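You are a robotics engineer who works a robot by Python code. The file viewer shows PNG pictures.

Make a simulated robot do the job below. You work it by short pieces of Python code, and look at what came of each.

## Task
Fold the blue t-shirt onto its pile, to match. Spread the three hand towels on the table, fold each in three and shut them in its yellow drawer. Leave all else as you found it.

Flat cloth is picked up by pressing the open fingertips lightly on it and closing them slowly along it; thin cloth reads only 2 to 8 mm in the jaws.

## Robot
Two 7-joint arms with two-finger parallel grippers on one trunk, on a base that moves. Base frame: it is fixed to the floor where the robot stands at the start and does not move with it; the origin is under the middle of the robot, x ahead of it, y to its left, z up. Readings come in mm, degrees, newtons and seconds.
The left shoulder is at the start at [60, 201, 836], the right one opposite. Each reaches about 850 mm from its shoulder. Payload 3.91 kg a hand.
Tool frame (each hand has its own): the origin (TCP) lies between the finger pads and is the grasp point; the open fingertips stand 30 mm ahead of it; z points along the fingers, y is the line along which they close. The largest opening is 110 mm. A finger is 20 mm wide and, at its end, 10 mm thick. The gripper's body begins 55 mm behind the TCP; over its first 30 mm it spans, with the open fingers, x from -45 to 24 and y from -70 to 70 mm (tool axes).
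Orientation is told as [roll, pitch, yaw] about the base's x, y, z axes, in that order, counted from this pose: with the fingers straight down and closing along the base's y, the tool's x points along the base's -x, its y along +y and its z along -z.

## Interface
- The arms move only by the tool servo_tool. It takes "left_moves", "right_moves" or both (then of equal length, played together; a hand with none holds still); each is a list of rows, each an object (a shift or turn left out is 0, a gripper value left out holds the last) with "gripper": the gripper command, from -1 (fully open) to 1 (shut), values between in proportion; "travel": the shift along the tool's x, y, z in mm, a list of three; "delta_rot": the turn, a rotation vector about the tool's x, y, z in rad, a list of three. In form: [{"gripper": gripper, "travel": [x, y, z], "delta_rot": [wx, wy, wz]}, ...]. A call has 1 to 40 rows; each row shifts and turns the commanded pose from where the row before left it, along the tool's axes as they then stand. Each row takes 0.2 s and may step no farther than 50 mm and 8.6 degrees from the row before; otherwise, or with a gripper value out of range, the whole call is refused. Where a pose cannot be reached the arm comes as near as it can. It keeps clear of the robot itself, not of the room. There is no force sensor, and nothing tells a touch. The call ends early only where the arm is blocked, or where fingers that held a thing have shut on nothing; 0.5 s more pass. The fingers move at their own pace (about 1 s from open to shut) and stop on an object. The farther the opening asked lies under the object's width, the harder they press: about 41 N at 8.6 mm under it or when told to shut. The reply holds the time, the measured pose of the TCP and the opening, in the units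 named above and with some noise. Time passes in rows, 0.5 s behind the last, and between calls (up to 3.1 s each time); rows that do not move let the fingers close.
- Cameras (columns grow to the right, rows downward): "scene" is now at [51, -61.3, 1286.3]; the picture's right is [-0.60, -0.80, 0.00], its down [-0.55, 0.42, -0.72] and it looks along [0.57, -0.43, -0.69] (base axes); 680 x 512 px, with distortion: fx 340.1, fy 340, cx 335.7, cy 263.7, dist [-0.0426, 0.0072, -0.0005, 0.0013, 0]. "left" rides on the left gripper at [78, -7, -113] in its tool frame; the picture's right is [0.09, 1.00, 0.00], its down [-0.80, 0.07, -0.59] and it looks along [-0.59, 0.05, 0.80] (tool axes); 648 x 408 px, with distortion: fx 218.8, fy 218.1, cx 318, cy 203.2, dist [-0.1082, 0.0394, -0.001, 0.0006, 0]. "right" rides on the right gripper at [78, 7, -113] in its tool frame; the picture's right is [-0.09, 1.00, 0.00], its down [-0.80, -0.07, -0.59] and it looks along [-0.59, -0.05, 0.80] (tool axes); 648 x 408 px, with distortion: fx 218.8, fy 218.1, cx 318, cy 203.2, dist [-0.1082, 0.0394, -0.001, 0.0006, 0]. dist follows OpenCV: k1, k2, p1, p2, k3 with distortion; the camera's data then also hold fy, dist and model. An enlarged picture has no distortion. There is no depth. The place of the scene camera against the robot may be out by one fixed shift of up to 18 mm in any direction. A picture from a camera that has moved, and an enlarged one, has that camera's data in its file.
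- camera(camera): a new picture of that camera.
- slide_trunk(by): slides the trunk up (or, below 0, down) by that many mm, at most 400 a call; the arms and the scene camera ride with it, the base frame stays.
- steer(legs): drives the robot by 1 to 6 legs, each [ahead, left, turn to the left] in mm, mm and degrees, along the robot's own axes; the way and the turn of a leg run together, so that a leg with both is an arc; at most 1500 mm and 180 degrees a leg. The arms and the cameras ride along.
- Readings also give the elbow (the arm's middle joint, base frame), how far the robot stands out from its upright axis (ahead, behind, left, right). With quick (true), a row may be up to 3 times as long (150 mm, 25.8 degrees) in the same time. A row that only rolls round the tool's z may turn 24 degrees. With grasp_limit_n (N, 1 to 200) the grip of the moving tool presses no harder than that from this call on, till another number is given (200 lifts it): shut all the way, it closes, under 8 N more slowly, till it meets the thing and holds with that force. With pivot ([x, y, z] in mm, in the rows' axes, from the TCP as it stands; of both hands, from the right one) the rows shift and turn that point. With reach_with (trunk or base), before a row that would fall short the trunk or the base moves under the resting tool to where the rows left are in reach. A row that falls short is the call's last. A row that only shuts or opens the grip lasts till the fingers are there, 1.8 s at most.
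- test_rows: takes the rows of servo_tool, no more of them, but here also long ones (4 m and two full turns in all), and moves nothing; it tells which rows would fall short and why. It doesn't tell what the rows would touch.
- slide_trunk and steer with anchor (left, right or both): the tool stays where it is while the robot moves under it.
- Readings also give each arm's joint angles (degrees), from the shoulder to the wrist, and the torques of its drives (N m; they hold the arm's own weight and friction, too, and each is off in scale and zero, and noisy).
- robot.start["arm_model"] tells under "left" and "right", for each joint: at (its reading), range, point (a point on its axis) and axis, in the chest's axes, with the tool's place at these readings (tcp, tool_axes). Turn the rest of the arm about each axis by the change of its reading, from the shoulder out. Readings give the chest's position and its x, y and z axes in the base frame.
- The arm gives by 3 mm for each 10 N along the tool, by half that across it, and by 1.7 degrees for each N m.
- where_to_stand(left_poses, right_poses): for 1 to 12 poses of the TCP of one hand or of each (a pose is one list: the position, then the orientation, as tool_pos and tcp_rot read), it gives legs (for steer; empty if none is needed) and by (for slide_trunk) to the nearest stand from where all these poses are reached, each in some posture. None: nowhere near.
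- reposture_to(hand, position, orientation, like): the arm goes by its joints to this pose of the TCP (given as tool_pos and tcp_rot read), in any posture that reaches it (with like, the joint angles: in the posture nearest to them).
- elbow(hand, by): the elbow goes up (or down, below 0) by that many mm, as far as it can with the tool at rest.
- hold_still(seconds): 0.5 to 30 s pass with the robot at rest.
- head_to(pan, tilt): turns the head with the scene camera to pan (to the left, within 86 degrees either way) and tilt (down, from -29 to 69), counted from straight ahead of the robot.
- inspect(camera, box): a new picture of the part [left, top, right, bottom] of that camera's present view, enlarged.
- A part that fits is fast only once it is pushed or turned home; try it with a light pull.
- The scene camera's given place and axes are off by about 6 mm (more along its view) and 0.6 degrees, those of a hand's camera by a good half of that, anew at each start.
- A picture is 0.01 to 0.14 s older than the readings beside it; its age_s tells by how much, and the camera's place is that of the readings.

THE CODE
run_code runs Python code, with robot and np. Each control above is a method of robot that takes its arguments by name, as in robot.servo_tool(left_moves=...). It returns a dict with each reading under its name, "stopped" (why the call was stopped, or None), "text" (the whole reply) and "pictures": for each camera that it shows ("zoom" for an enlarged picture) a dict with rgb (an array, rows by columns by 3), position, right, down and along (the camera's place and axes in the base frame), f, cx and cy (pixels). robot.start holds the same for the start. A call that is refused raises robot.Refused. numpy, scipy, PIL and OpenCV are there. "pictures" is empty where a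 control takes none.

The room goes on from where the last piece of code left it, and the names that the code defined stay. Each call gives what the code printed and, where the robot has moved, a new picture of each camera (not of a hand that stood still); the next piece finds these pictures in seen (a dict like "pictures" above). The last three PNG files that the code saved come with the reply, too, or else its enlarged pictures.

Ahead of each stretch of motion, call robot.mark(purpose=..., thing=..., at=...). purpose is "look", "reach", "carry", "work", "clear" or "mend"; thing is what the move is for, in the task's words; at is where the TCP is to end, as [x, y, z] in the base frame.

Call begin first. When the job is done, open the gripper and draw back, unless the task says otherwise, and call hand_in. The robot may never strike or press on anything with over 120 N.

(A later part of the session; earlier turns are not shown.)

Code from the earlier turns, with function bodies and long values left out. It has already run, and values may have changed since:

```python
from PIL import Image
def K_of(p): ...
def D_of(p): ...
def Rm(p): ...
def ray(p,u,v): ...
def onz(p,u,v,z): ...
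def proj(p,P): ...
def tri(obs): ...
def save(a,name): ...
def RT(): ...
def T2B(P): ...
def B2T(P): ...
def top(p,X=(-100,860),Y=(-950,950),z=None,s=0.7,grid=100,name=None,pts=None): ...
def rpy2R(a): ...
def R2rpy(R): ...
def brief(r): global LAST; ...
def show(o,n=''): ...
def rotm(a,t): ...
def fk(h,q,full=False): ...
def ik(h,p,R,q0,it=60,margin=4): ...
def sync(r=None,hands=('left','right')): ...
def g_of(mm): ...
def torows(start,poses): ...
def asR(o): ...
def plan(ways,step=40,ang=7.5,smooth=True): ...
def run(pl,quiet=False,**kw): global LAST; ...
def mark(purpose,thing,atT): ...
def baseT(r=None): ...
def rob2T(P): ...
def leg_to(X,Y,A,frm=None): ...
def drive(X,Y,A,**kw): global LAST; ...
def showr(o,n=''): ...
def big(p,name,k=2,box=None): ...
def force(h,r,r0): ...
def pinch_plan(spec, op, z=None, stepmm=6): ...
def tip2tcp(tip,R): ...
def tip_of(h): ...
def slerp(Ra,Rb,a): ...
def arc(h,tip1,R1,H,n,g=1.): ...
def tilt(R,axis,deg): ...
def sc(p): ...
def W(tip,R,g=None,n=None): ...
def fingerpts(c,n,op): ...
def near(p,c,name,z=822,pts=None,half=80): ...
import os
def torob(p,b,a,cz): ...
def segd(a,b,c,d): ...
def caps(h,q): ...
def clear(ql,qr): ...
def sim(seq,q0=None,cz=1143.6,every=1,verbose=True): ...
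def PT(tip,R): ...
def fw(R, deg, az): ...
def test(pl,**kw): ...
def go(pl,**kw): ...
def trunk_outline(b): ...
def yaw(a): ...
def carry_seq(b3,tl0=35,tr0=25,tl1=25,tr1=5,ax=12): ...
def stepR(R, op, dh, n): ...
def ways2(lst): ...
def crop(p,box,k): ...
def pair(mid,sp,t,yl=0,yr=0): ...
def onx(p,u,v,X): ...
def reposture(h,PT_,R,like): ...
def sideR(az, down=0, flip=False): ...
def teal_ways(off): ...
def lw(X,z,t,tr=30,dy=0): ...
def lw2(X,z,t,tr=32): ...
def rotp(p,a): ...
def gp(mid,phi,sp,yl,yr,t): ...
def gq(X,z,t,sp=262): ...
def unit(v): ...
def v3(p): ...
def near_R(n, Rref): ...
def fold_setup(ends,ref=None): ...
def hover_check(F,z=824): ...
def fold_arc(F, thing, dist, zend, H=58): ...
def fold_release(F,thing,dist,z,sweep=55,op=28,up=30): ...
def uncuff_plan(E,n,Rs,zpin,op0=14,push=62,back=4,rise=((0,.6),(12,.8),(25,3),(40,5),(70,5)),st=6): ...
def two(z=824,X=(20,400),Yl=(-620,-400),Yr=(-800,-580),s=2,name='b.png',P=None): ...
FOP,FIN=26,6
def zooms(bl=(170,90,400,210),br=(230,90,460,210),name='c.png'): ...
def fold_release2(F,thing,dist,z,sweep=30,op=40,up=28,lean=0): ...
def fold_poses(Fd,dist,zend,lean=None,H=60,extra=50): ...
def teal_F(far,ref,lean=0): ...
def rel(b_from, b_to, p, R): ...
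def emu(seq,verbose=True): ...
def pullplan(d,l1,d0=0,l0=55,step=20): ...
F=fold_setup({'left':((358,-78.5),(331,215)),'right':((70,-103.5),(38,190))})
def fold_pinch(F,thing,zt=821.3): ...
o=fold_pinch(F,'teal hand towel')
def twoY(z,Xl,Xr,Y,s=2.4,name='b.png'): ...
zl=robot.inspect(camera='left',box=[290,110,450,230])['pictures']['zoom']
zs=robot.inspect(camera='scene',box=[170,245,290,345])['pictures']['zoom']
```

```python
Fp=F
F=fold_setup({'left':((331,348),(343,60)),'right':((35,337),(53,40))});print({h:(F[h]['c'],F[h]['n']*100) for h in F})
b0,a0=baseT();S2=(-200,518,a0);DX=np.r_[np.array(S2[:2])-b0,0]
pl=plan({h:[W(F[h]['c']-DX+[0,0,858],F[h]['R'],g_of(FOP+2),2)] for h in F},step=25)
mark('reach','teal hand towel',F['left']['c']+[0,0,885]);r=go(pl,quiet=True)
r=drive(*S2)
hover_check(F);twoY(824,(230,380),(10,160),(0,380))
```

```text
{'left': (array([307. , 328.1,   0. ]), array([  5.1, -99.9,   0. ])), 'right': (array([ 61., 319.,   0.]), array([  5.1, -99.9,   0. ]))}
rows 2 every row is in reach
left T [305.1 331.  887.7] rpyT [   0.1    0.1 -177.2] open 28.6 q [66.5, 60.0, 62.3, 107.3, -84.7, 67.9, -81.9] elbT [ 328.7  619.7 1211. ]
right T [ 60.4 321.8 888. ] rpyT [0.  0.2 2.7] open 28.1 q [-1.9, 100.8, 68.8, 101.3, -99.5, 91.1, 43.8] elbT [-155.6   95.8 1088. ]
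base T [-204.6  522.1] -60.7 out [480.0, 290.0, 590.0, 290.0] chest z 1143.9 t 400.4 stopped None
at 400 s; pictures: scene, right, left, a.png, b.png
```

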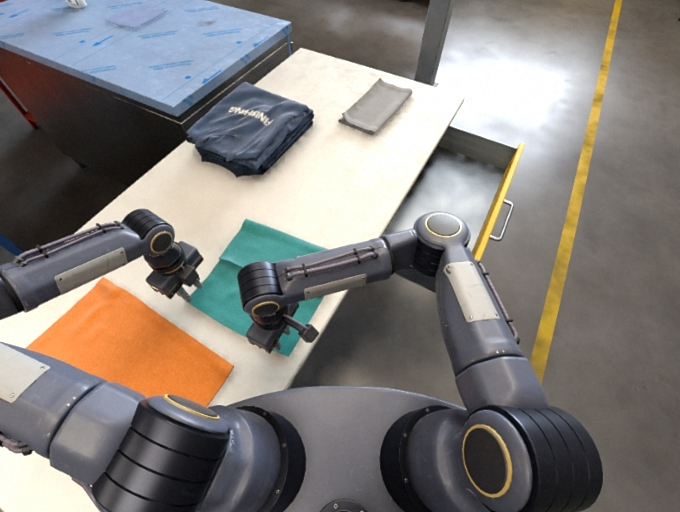

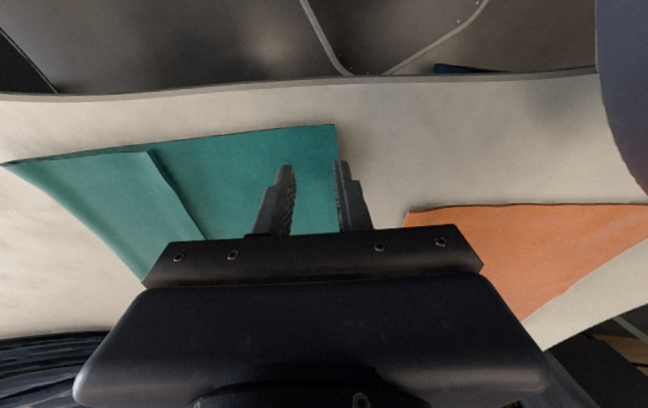

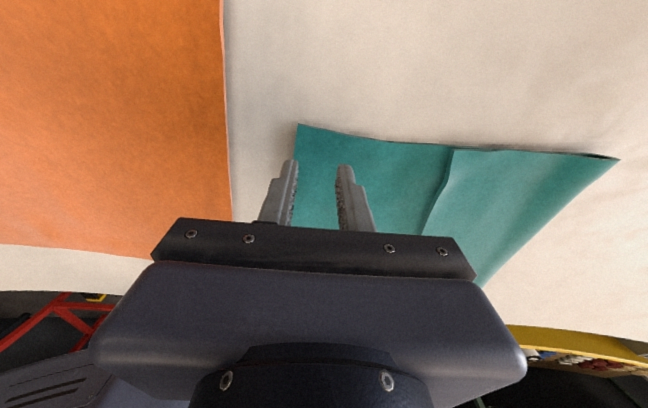

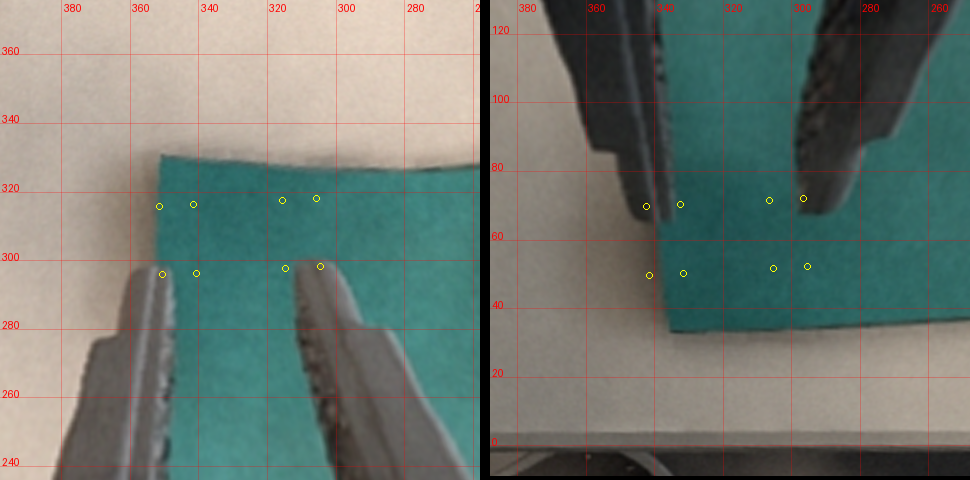

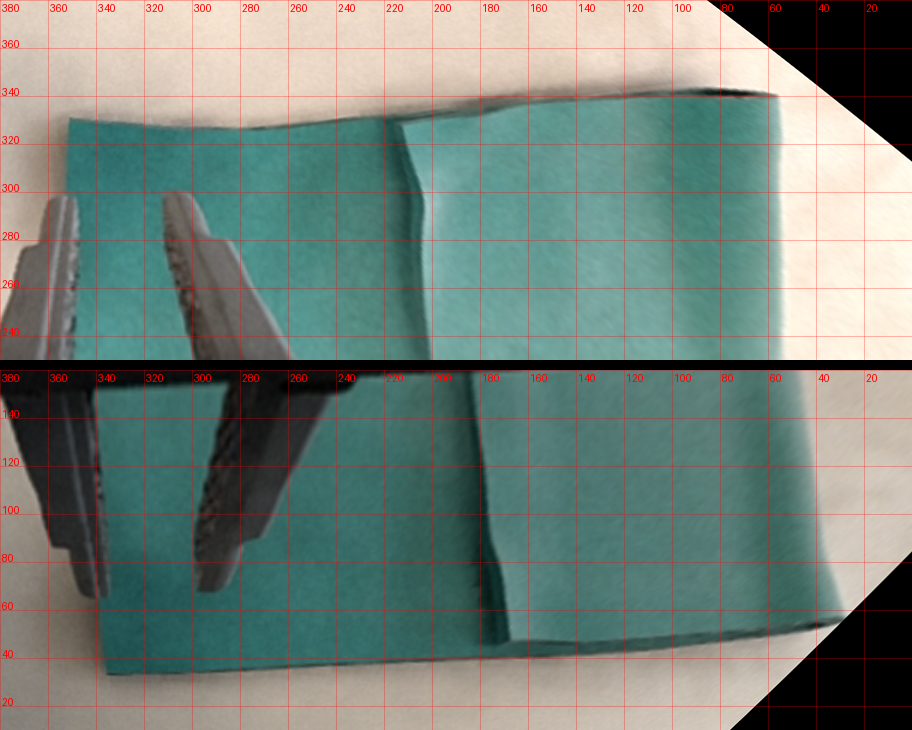

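```python
def fold_arc(F,thing,dist,zend,H=58):
    b=FIN+FOP;ws={}
    for h in F:
        p=lambda s,z:W(F[h]['e']+F[h]['n']*s+[0,0,z],F[h]['R'])
        d=dist[h] if isinstance(dist,dict) else dist
        L=d-b;ws[h]=[p(b+.2*L,823+.62*H),p(b+.5*L,823+H+(zend-835)*.5),p(b+.8*L,823+.72*H+(zend-835)*.8),p(d,zend)]
    pl=plan(ws,step=20);mark('work',thing,pl['left'][-1][0]);return go(pl)
def fold_release2(F,thing,dist,z,sweep=30,op=40,up=28,lean=0):
    ws={}
    for h in F:
        az=np.degrees(np.arctan2(F[h]['n'][1],F[h]['n'][0]));d=dist[h] if isinstance(dist,dict) else dist
        p=lambda s,zz,g,n,l:W(F[h]['e']+F[h]['n']*s+[0,0,zz+np.sin(np.radians(l))*(op/2+5)],fw(F[h]['R'],l,az),g,n)
        ws[h]=[p(d+3,z,g_of(14),2,0),p(d+(op-4)/2+3,z-2,g_of(op),3,lean*.5),p(d+(op-4)/2+3+sweep,z-2,None,3,lean),p(d+(op-4)/2+sweep+16,z+up,None,2,lean)]
    pl=plan(ws,step=20);mark('clear',thing,pl['left'][-1][0]);return go(pl)
def set_e(F,h,e):
    F[h]['e']=v3(e);F[h]['c']=F[h]['e']+F[h]['n']*(FIN+FOP/2)
set_e(F,'left',(305,352));set_e(F,'right',(59,341))
o=fold_pinch(F,'teal hand towel')
if o>1.5: r=fold_arc(F,'teal hand towel',{'left':236,'right':250},846,H=62);print(r['left_opening'],r['right_opening'])
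twoY(826,(230,380),(10,160),(0,260),s=3);zooms((230,90,460,210),(230,90,460,210))
```

```text
rows 5 every row is in reach
openings 1.4 4.6
at 403 s; pictures: scene, right, left, b.png, c.png
```

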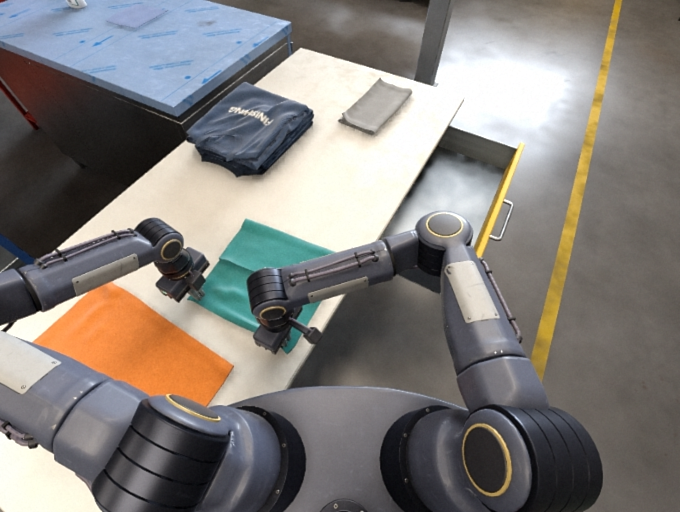

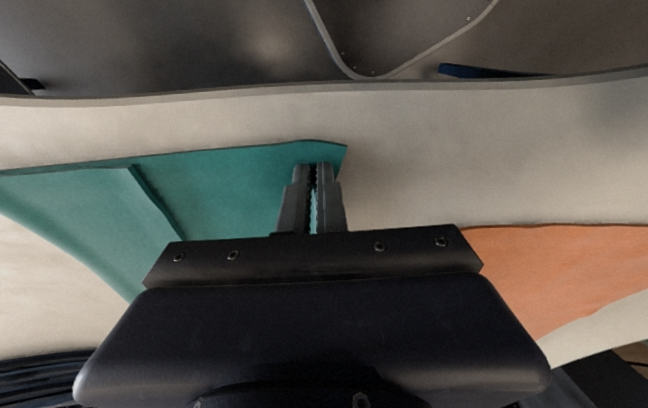

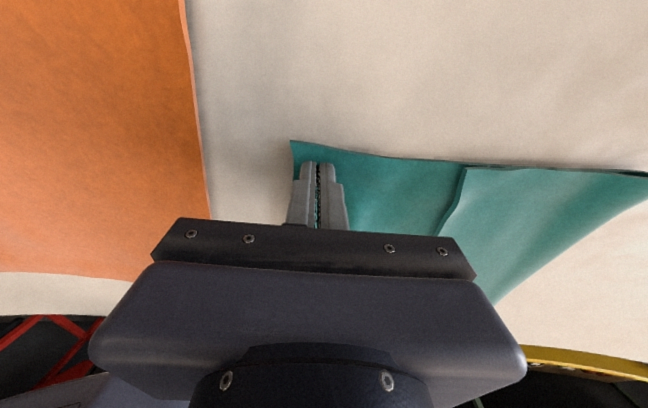

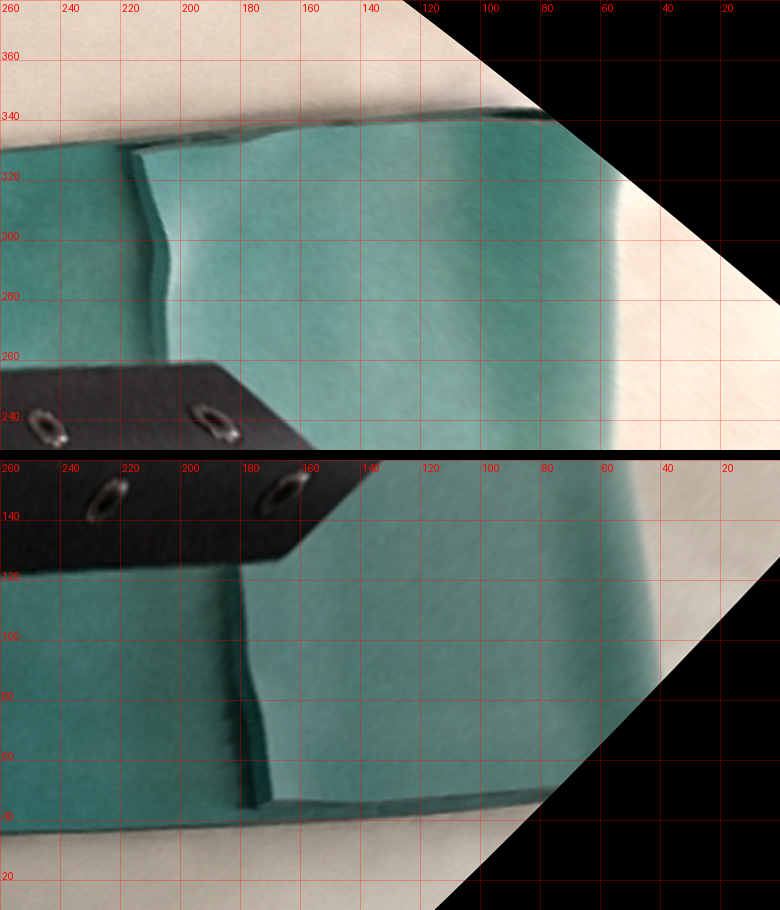

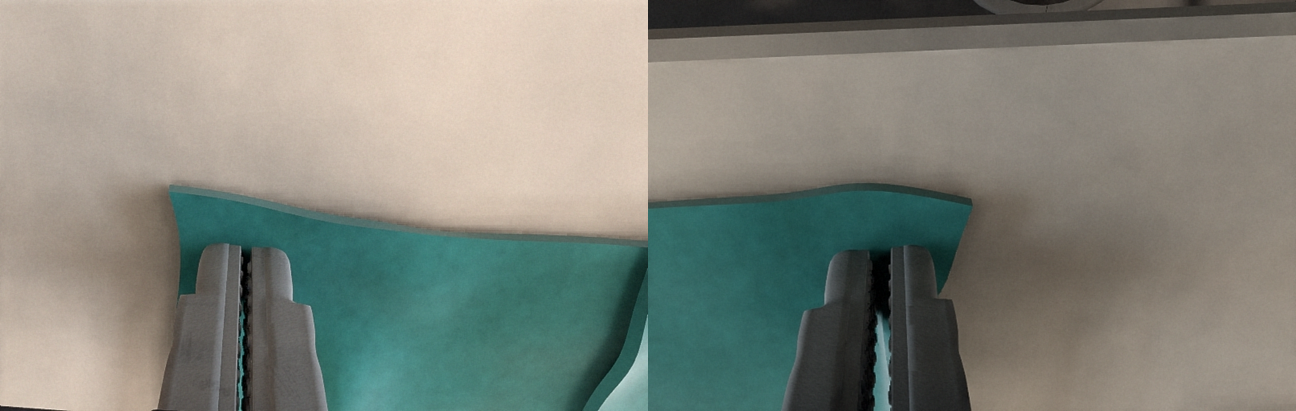

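```python
pl=plan({h:[W(F[h]['e']+F[h]['n']*42+[0,0,843],F[h]['R'],None,3)] for h in F});mark('work','teal hand towel',pl['left'][-1][0]);r=go(pl)
zooms((230,90,460,210),(230,90,460,210))
```

```text
rows 3 every row is in reach
left T [307.3 309.4 872.9] rpyT [   0.1    0.  -177.2] open 1.0 q [62.8, 63.1, 60.4, 103.5, -86.0, 68.0, -81.3] elbT [ 334.1  599.4 1196. ]
right T [ 61.1 298.8 873. ] rpyT [0.2 0.  3.1] open 4.3 q [-0.3, 97.5, 64.0, 100.1, -97.9, 85.4, 40.2] elbT [-168.1   85.5 1103. ]
base T [-204.6  522.1] -60.7 out [500.0, 290.0, 580.0, 290.0] chest z 1143.7 t 404.2 stopped None
err {'left': array([ 0.1, -0.6, -0.1]), 'right': array([-0.1, -0.3,  0. ])}
at 404 s; pictures: scene, right, left, c.png
```

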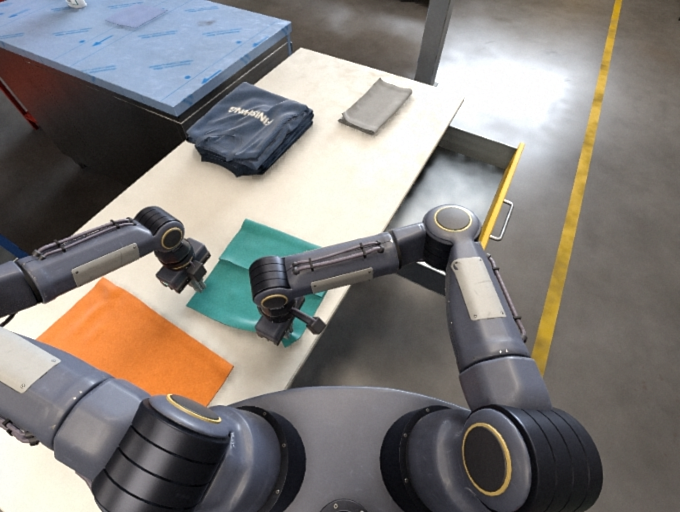

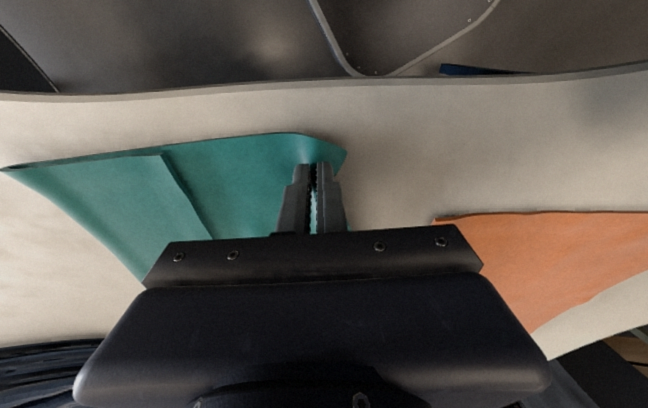

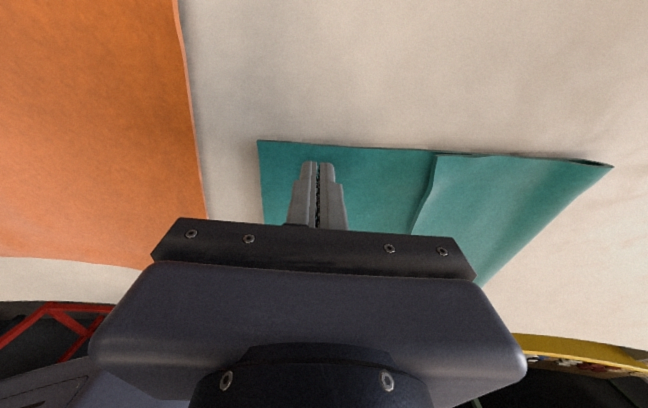

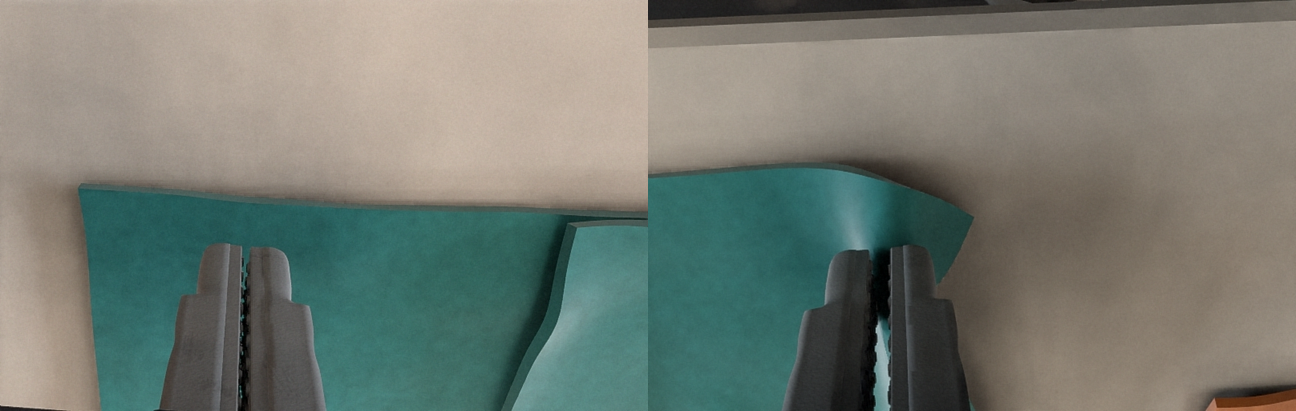

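```python
p=robot.camera(camera='left')['pictures']['left']
print(B2T(onz(p,258,140,824)),B2T(onz(p,260,175,824)))
e=B2T(onz(p,259.5,168,824))*[1,1,0];print(e)
h='left';n=F[h]['n'];e=np.array([B2T(onz(p,258,140,824))[0]-25,e[1],0]);set_e(F,h,e)
def pinch1(h,op,fin,thing,zt=821.3,purpose='mend'):
    c=F[h]['e']+F[h]['n']*(fin+op/2)
    mark(purpose,thing,c+[0,0,zt+30])
    go(plan({h:[W(c+[0,0,zt+14],F[h]['R'],g_of(op),3),W(c+[0,0,zt],F[h]['R'],None,3)]},step=25),quiet=True)
    r=run(pinch_plan({h:F[h]['n']*(op/2-3)},op,stepmm=6),quiet=True);print(r[h+'_opening']);return r
r=pinch1('left',35,5,'teal hand towel')
zooms((230,90,460,210),(230,90,460,210))
```

```text
[320.5 358.3 824. ] [289.5 357.1 824. ]
[296.1 357.4   0. ]
rows 6 every row is in reach
6.0
at 407 s; pictures: scene, left, c.png
```

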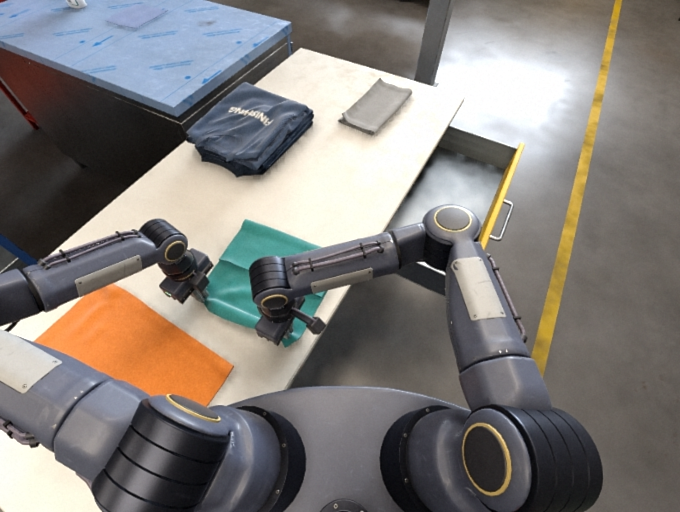

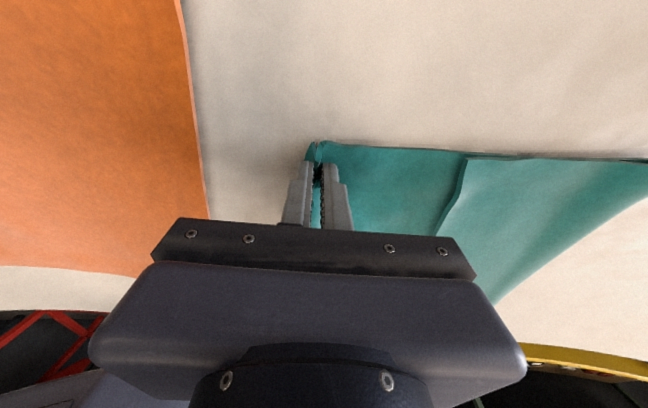

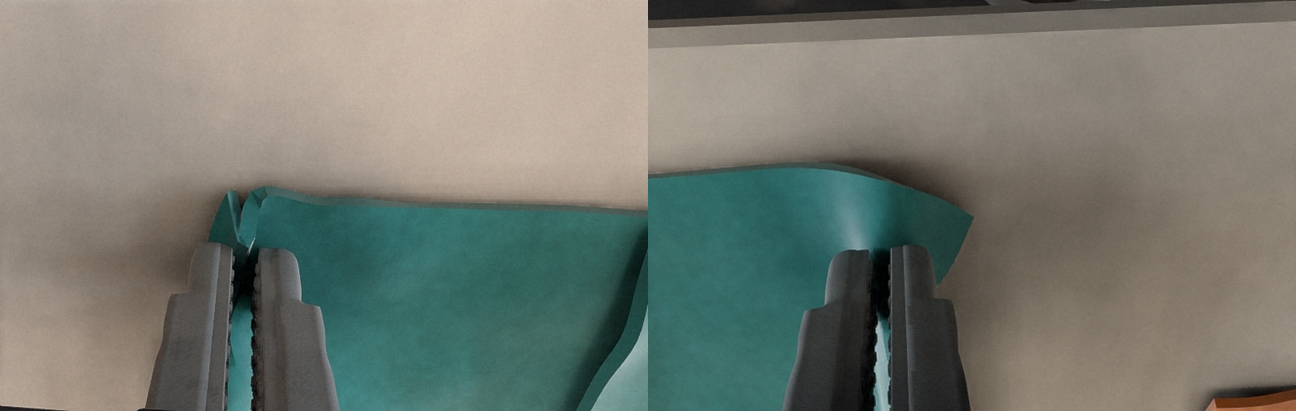

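```python
F['left']['n']=unit(np.array([0.06,-1,0]));DD={'left':240,'right':250}
r=fold_arc(F,'teal hand towel',DD,846,H=62);print(r['left_opening'],r['right_opening'])
twoY(826,(230,380),(10,160),(0,260),s=3);zooms((200,90,430,210),(230,90,460,210))
```

```text
rows 14 every row is in reach
left T [309.5 117.4 875.9] rpyT [  -0.2   -0.2 -176.9] open 2.9 q [32.7, 77.0, 57.7, 65.5, -81.7, 76.7, -87.2] elbT [ 307.1  423.  1155. ]
right T [ 71.9  91.3 875.6] rpyT [-0.  -0.2  3.1] open 4.3 q [12.0, 91.9, 66.4, 78.5, -95.2, 84.7, 4.9] elbT [-238.8   50.5 1109. ]
base T [-204.6  522.1] -60.7 out [660.0, 290.0, 470.0, 330.0] chest z 1144.0 t 410.4 stopped None
err {'left': array([-0.3, -0.4, -0.1]), 'right': array([ 0.1, -0.1, -0.4])}
2.9 4.3
at 410 s; pictures: scene, right, left, b.png, c.png
```

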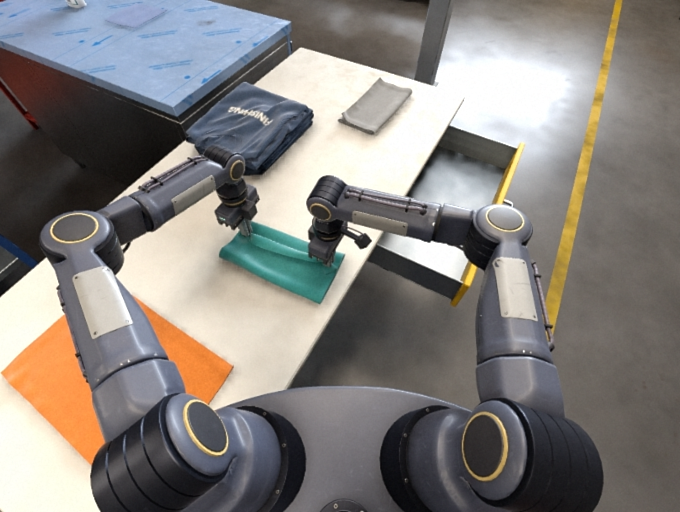

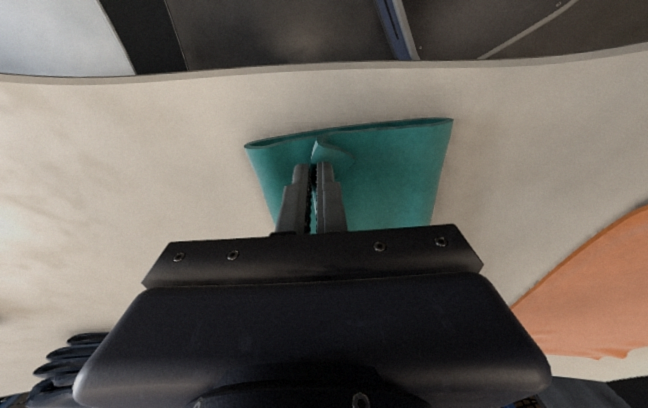

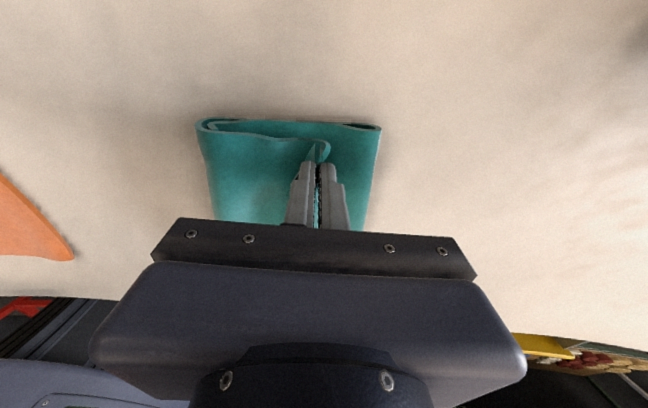

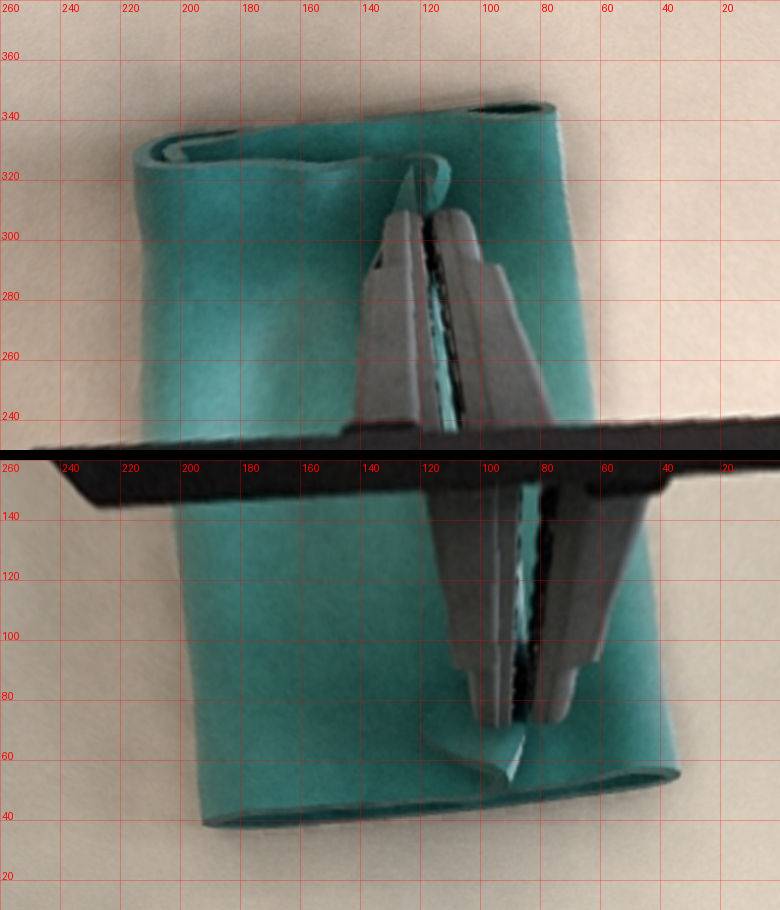

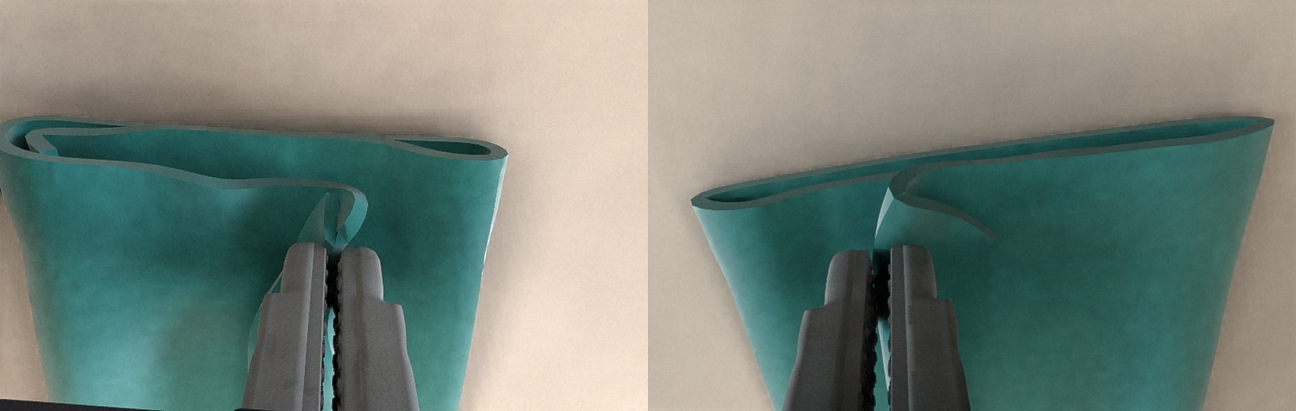

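```python
r=fold_release2(F,'teal hand towel',DD,844,sweep=28,op=38,up=30,lean=8)
twoY(828,(230,380),(10,160),(0,260),s=3)
zs=robot.inspect(camera='scene',box=[205,205,365,325])['pictures']['zoom'];save(zs['rgb'],'a.png')
```

```text
rows 10 every row is in reach
left T [312.5  59.7 906.9] rpyT [   7.9   -0.1 -176.9] open 37.9 q [27.9, 77.7, 60.7, 57.9, -81.6, 73.4, -89.8] elbT [ 293.8  398.9 1158. ]
right T [ 74.5  34.5 906.7] rpyT [-7.8  0.   3. ] open 38.4 q [10.5, 87.0, 65.2, 74.3, -97.4, 84.8, 0.8] elbT [-239.1   48.3 1139. ]
base T [-204.6  522.1] -60.7 out [710.0, 290.0, 440.0, 330.0] chest z 1143.7 t 412.8 stopped None
err {'left': array([-0.7, -1.4, -0.1]), 'right': array([-0.2, -0.1, -0.3])}
at 413 s; pictures: scene, right, left, b.png, a.png
```

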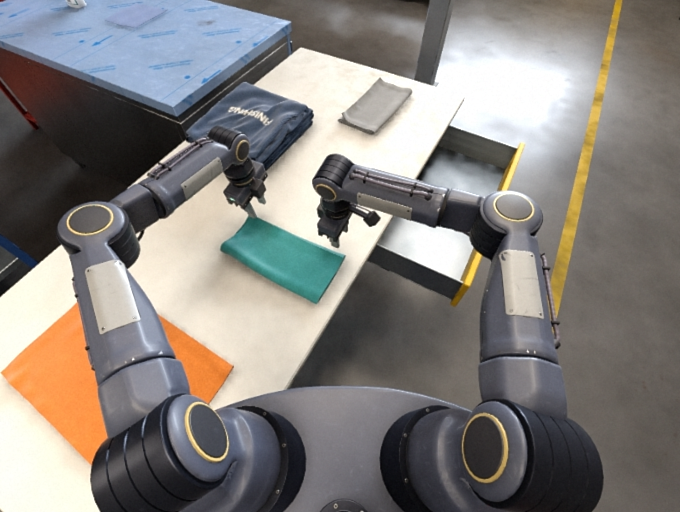

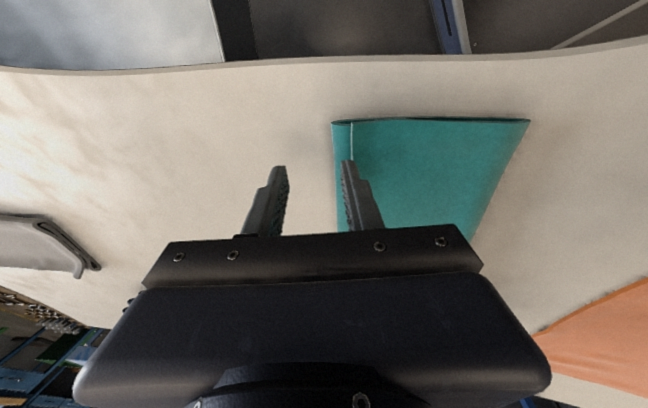

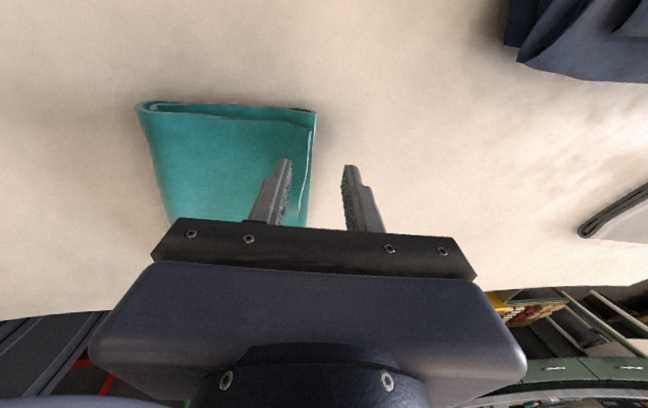

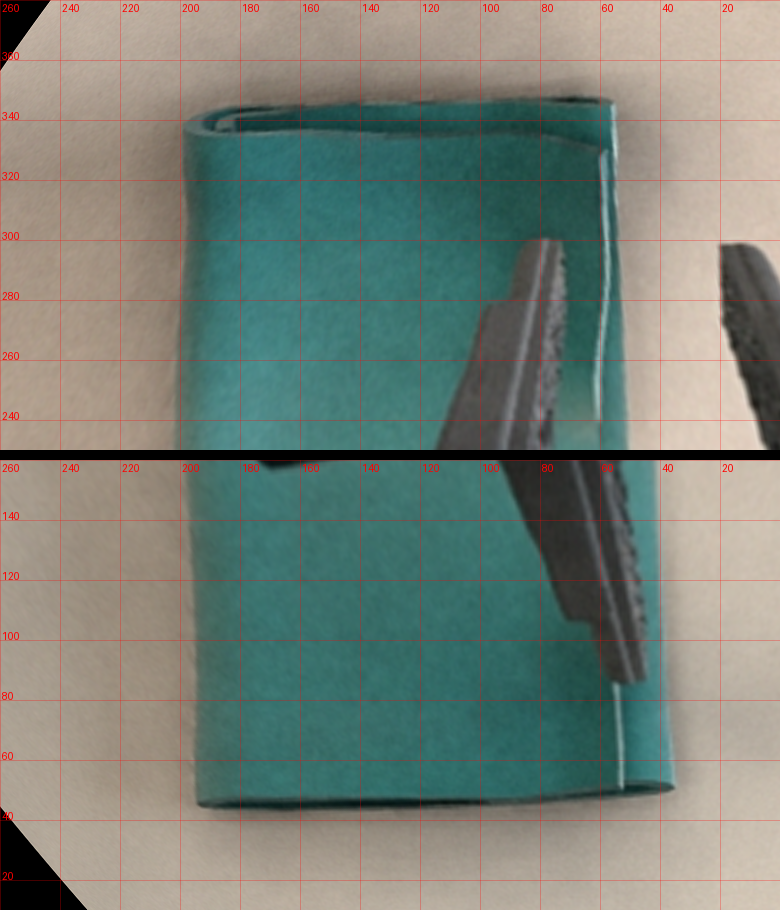

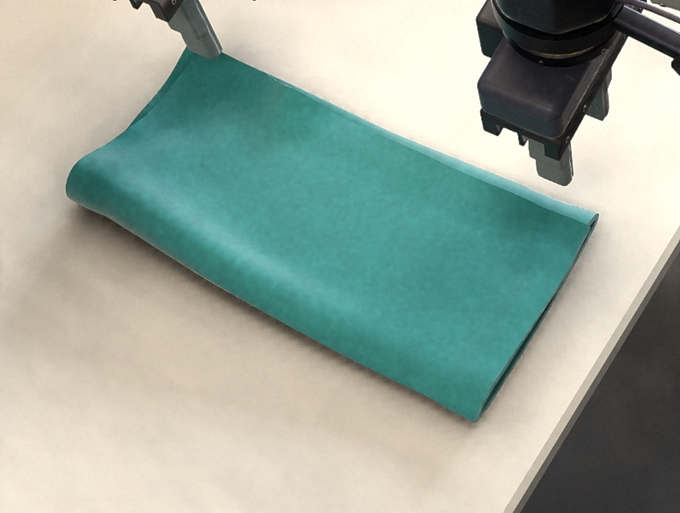

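```python
ps=robot.camera(camera='scene')['pictures']['scene']
OC=dict(nl=(129,711),fl=(568,695),fr=(562,407),nr=(120,414))
print(B2T(onz(sc(ps),2,372,823)),B2T(onz(sc(ps),233,366,823)))
FOP,FIN=30,5
F=fold_setup({'left':(OC['fl'],OC['nl']),'right':(OC['fr'],OC['nr'])},{'left':yaw(-90),'right':yaw(90)})
bb,aa=baseT();B0=(bb[0],bb[1],aa);S3=(-122,482,0)
print(emu([(S3,p) for p in fold_poses(F,248,840)],False)[:300])
pre={h:rel(S3,B0,tip2tcp(F[h]['c']+[0,0,868],F[h]['R']),F[h]['R']) for h in F}
pl=plan({h:[(pre[h][0],pre[h][1],g_of(FOP+2))] for h in F},step=35)
mark('reach','orange hand towel',F['left']['c']+[0,0,890]);r=go(pl,quiet=True)
r=drive(*S3);hover_check(F)
ps=robot.camera(camera='scene')['pictures']['scene'];top(sc(ps),X=(80,620),Y=(360,760),z=823,s=1.6,grid=20,name='b.png',pts=list(OC.values()))
```

```text
[568.5 692.7 823. ] [124.3 414.9 823. ]
every row is in reach
rows 4 every row is in reach
left T [547.2 670.7 897.8] rpyT [ -0.1   0.2 -91.3] open 31.7 q [16.4, 83.5, 58.4, 41.6, -80.5, 82.2, -68.6] elbT [ 259.3  788.7 1148. ]
right T [543.  432.6 897.4] rpyT [ 0.1 -0.1 88.7] open 32.4 q [4.5, 91.8, 68.0, 36.0, -90.2, 86.1, -55.7] elbT [ 278.5  261.8 1125. ]
base T [-121.7  483. ] 0.6 out [730.0, 290.0, 380.0, 290.0] chest z 1144.2 t 418.2 stopped None
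at 418 s; pictures: scene, right, left, a.png, b.png
```

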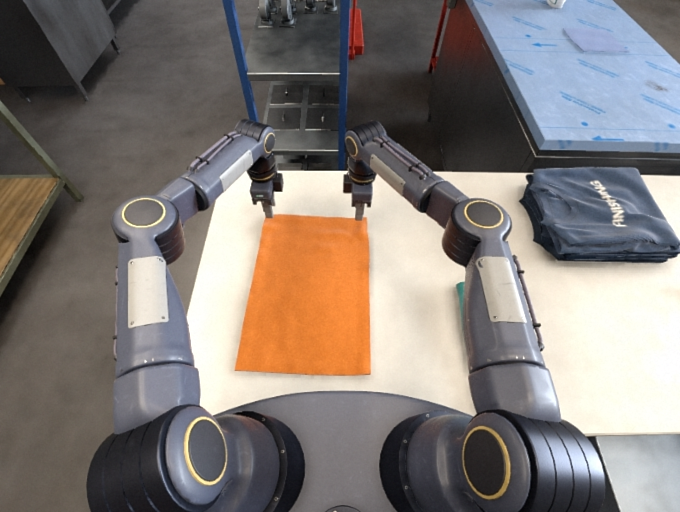

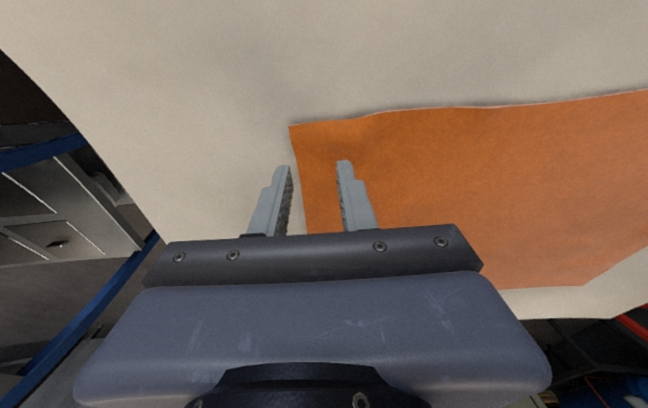

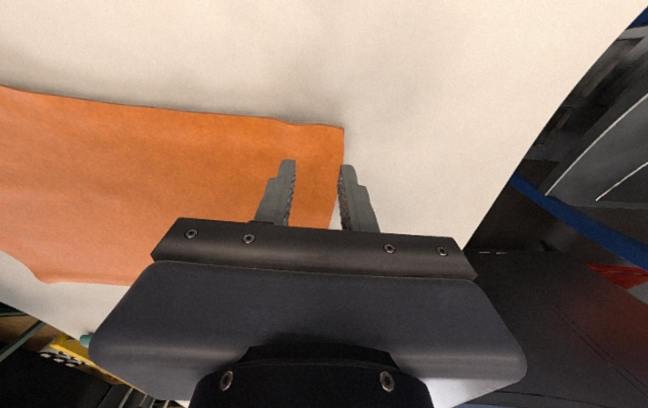

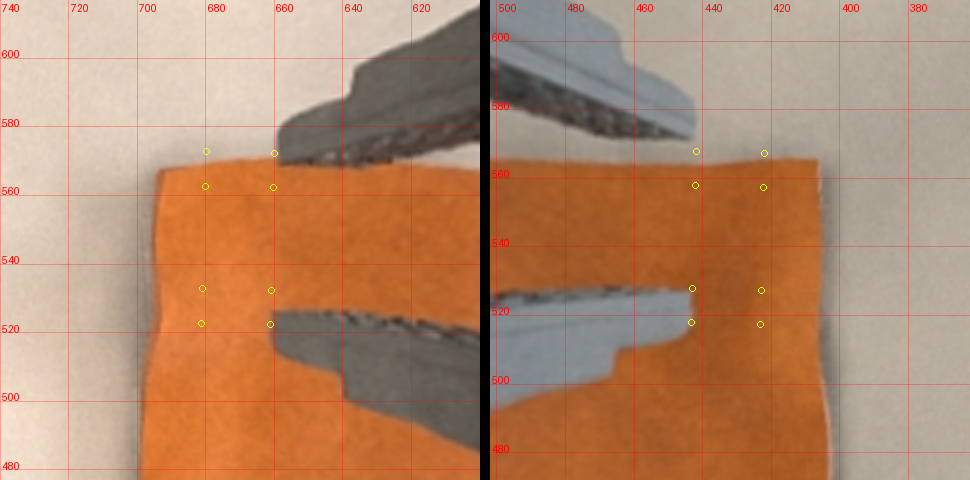

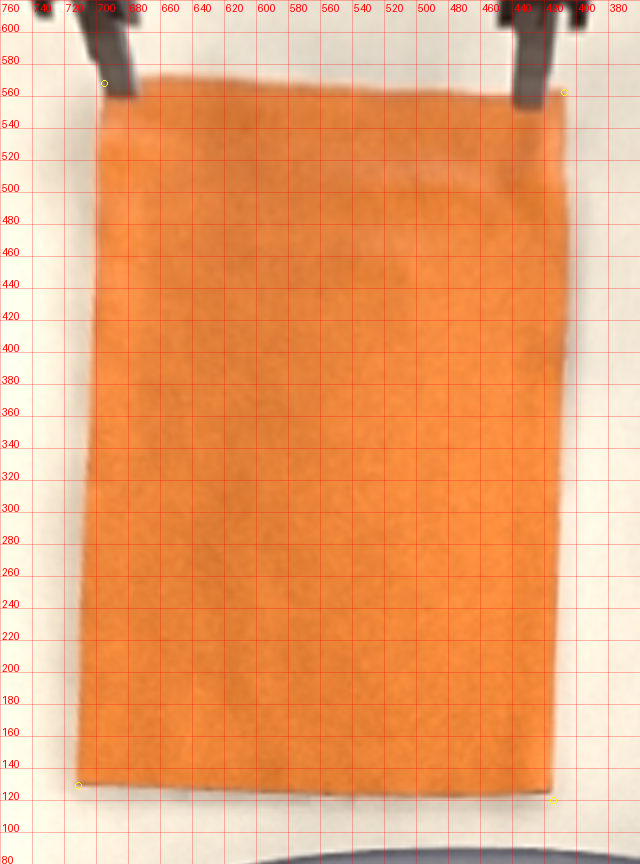

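```python
FOP,FIN=31,6
set_e(F,'left',(569,670));set_e(F,'right',(560.5,431))
o=fold_pinch(F,'orange hand towel')
if o>2: r=fold_arc(F,'orange hand towel',246,842,H=60);print(r['left_opening'],r['right_opening'])
two(z=824,X=(100,460),Yl=(580,740),Yr=(380,540),s=2.4);zooms((230,90,460,210),(170,90,400,210))
```

```text
rows 5 every row is in reach
openings 4.8 3.6
rows 14 every row is in reach
left T [322.8 675.9 872.1] rpyT [  0.    0.  -91.3] open 4.6 q [42.2, 68.9, 56.2, 106.7, -88.5, 69.8, -32.4] elbT [ 168.7  925.7 1186. ]
right T [314.  437.5 871.8] rpyT [ 0.  -0.1 88.4] open 3.1 q [26.3, 85.8, 63.8, 102.6, -96.6, 82.9, -10.8] elbT [ 245.7  133.9 1116. ]
base T [-121.8  482.9] 0.5 out [500.0, 290.0, 520.0, 410.0] chest z 1143.8 t 423.9 stopped None
err {'left': array([-0.3, -0.5,  0.1]), 'right': array([-0.6,  0. , -0.2])}
4.6 3.1
at 424 s; pictures: scene, right, left, b.png, c.png
```

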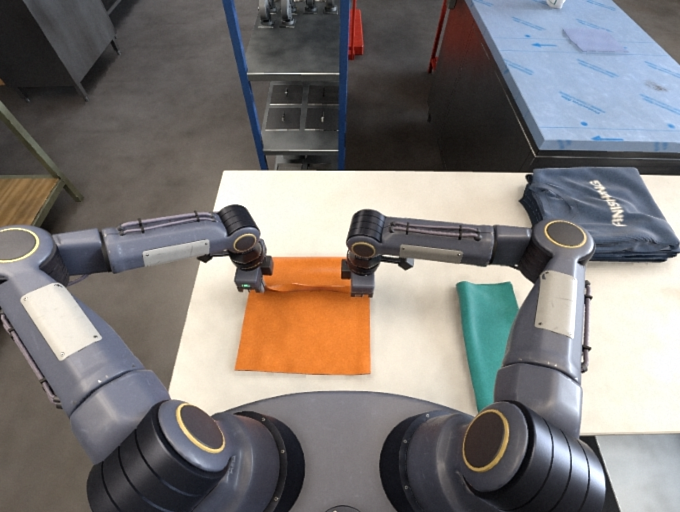

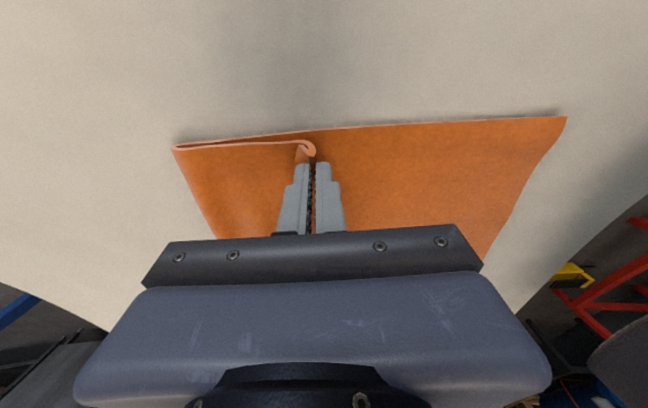

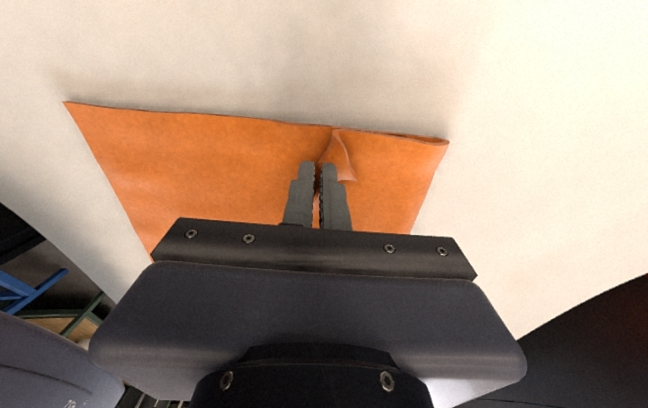

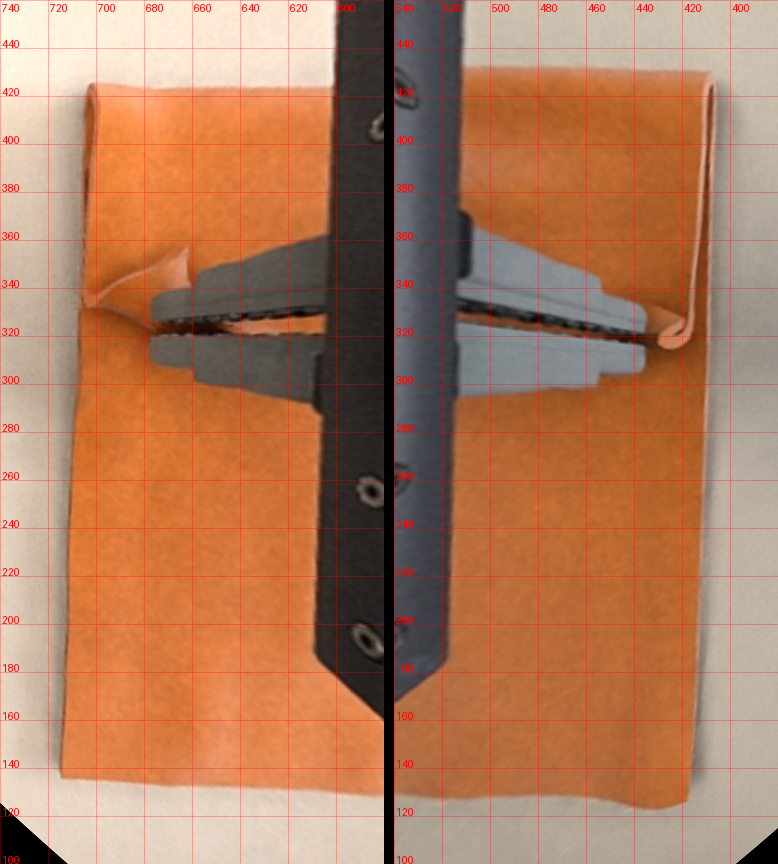

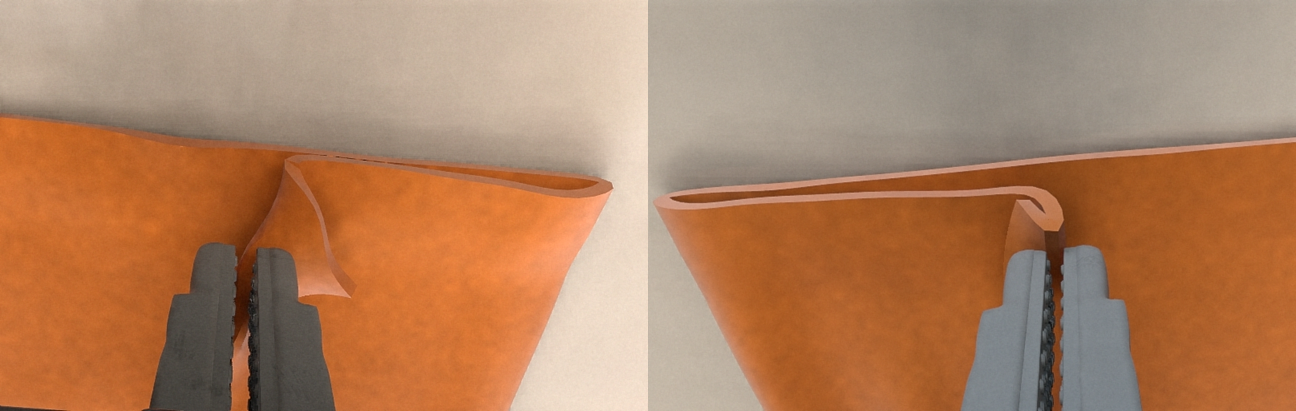

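```python
r=fold_release2(F,'orange hand towel',{'left':246,'right':252},840.5,sweep=28,op=36,up=22)
two(z=824,X=(100,460),Yl=(580,740),Yr=(380,540),s=2.4)
```

```text
rows 10 every row is in reach
left T [262.6 678.3 892.1] rpyT [ -0.2  -0.1 -91.3] open 36.2 q [46.8, 63.5, 58.0, 119.8, -88.8, 68.8, -25.4] elbT [ 143.   943.8 1211. ]
right T [248.1 439.1 892.8] rpyT [ 0.1  0.  88.4] open 35.8 q [27.0, 84.1, 65.1, 115.7, -96.1, 85.0, 0.9] elbT [ 242.4  127.6 1126. ]
base T [-121.8  482.9] 0.5 out [440.0, 290.0, 540.0, 420.0] chest z 1145.0 t 426.5 stopped None
err {'left': array([-0.5,  0.3, -0.4]), 'right': array([-0.5, -0. ,  0.3])}
at 426 s; pictures: scene, right, left, b.png
```

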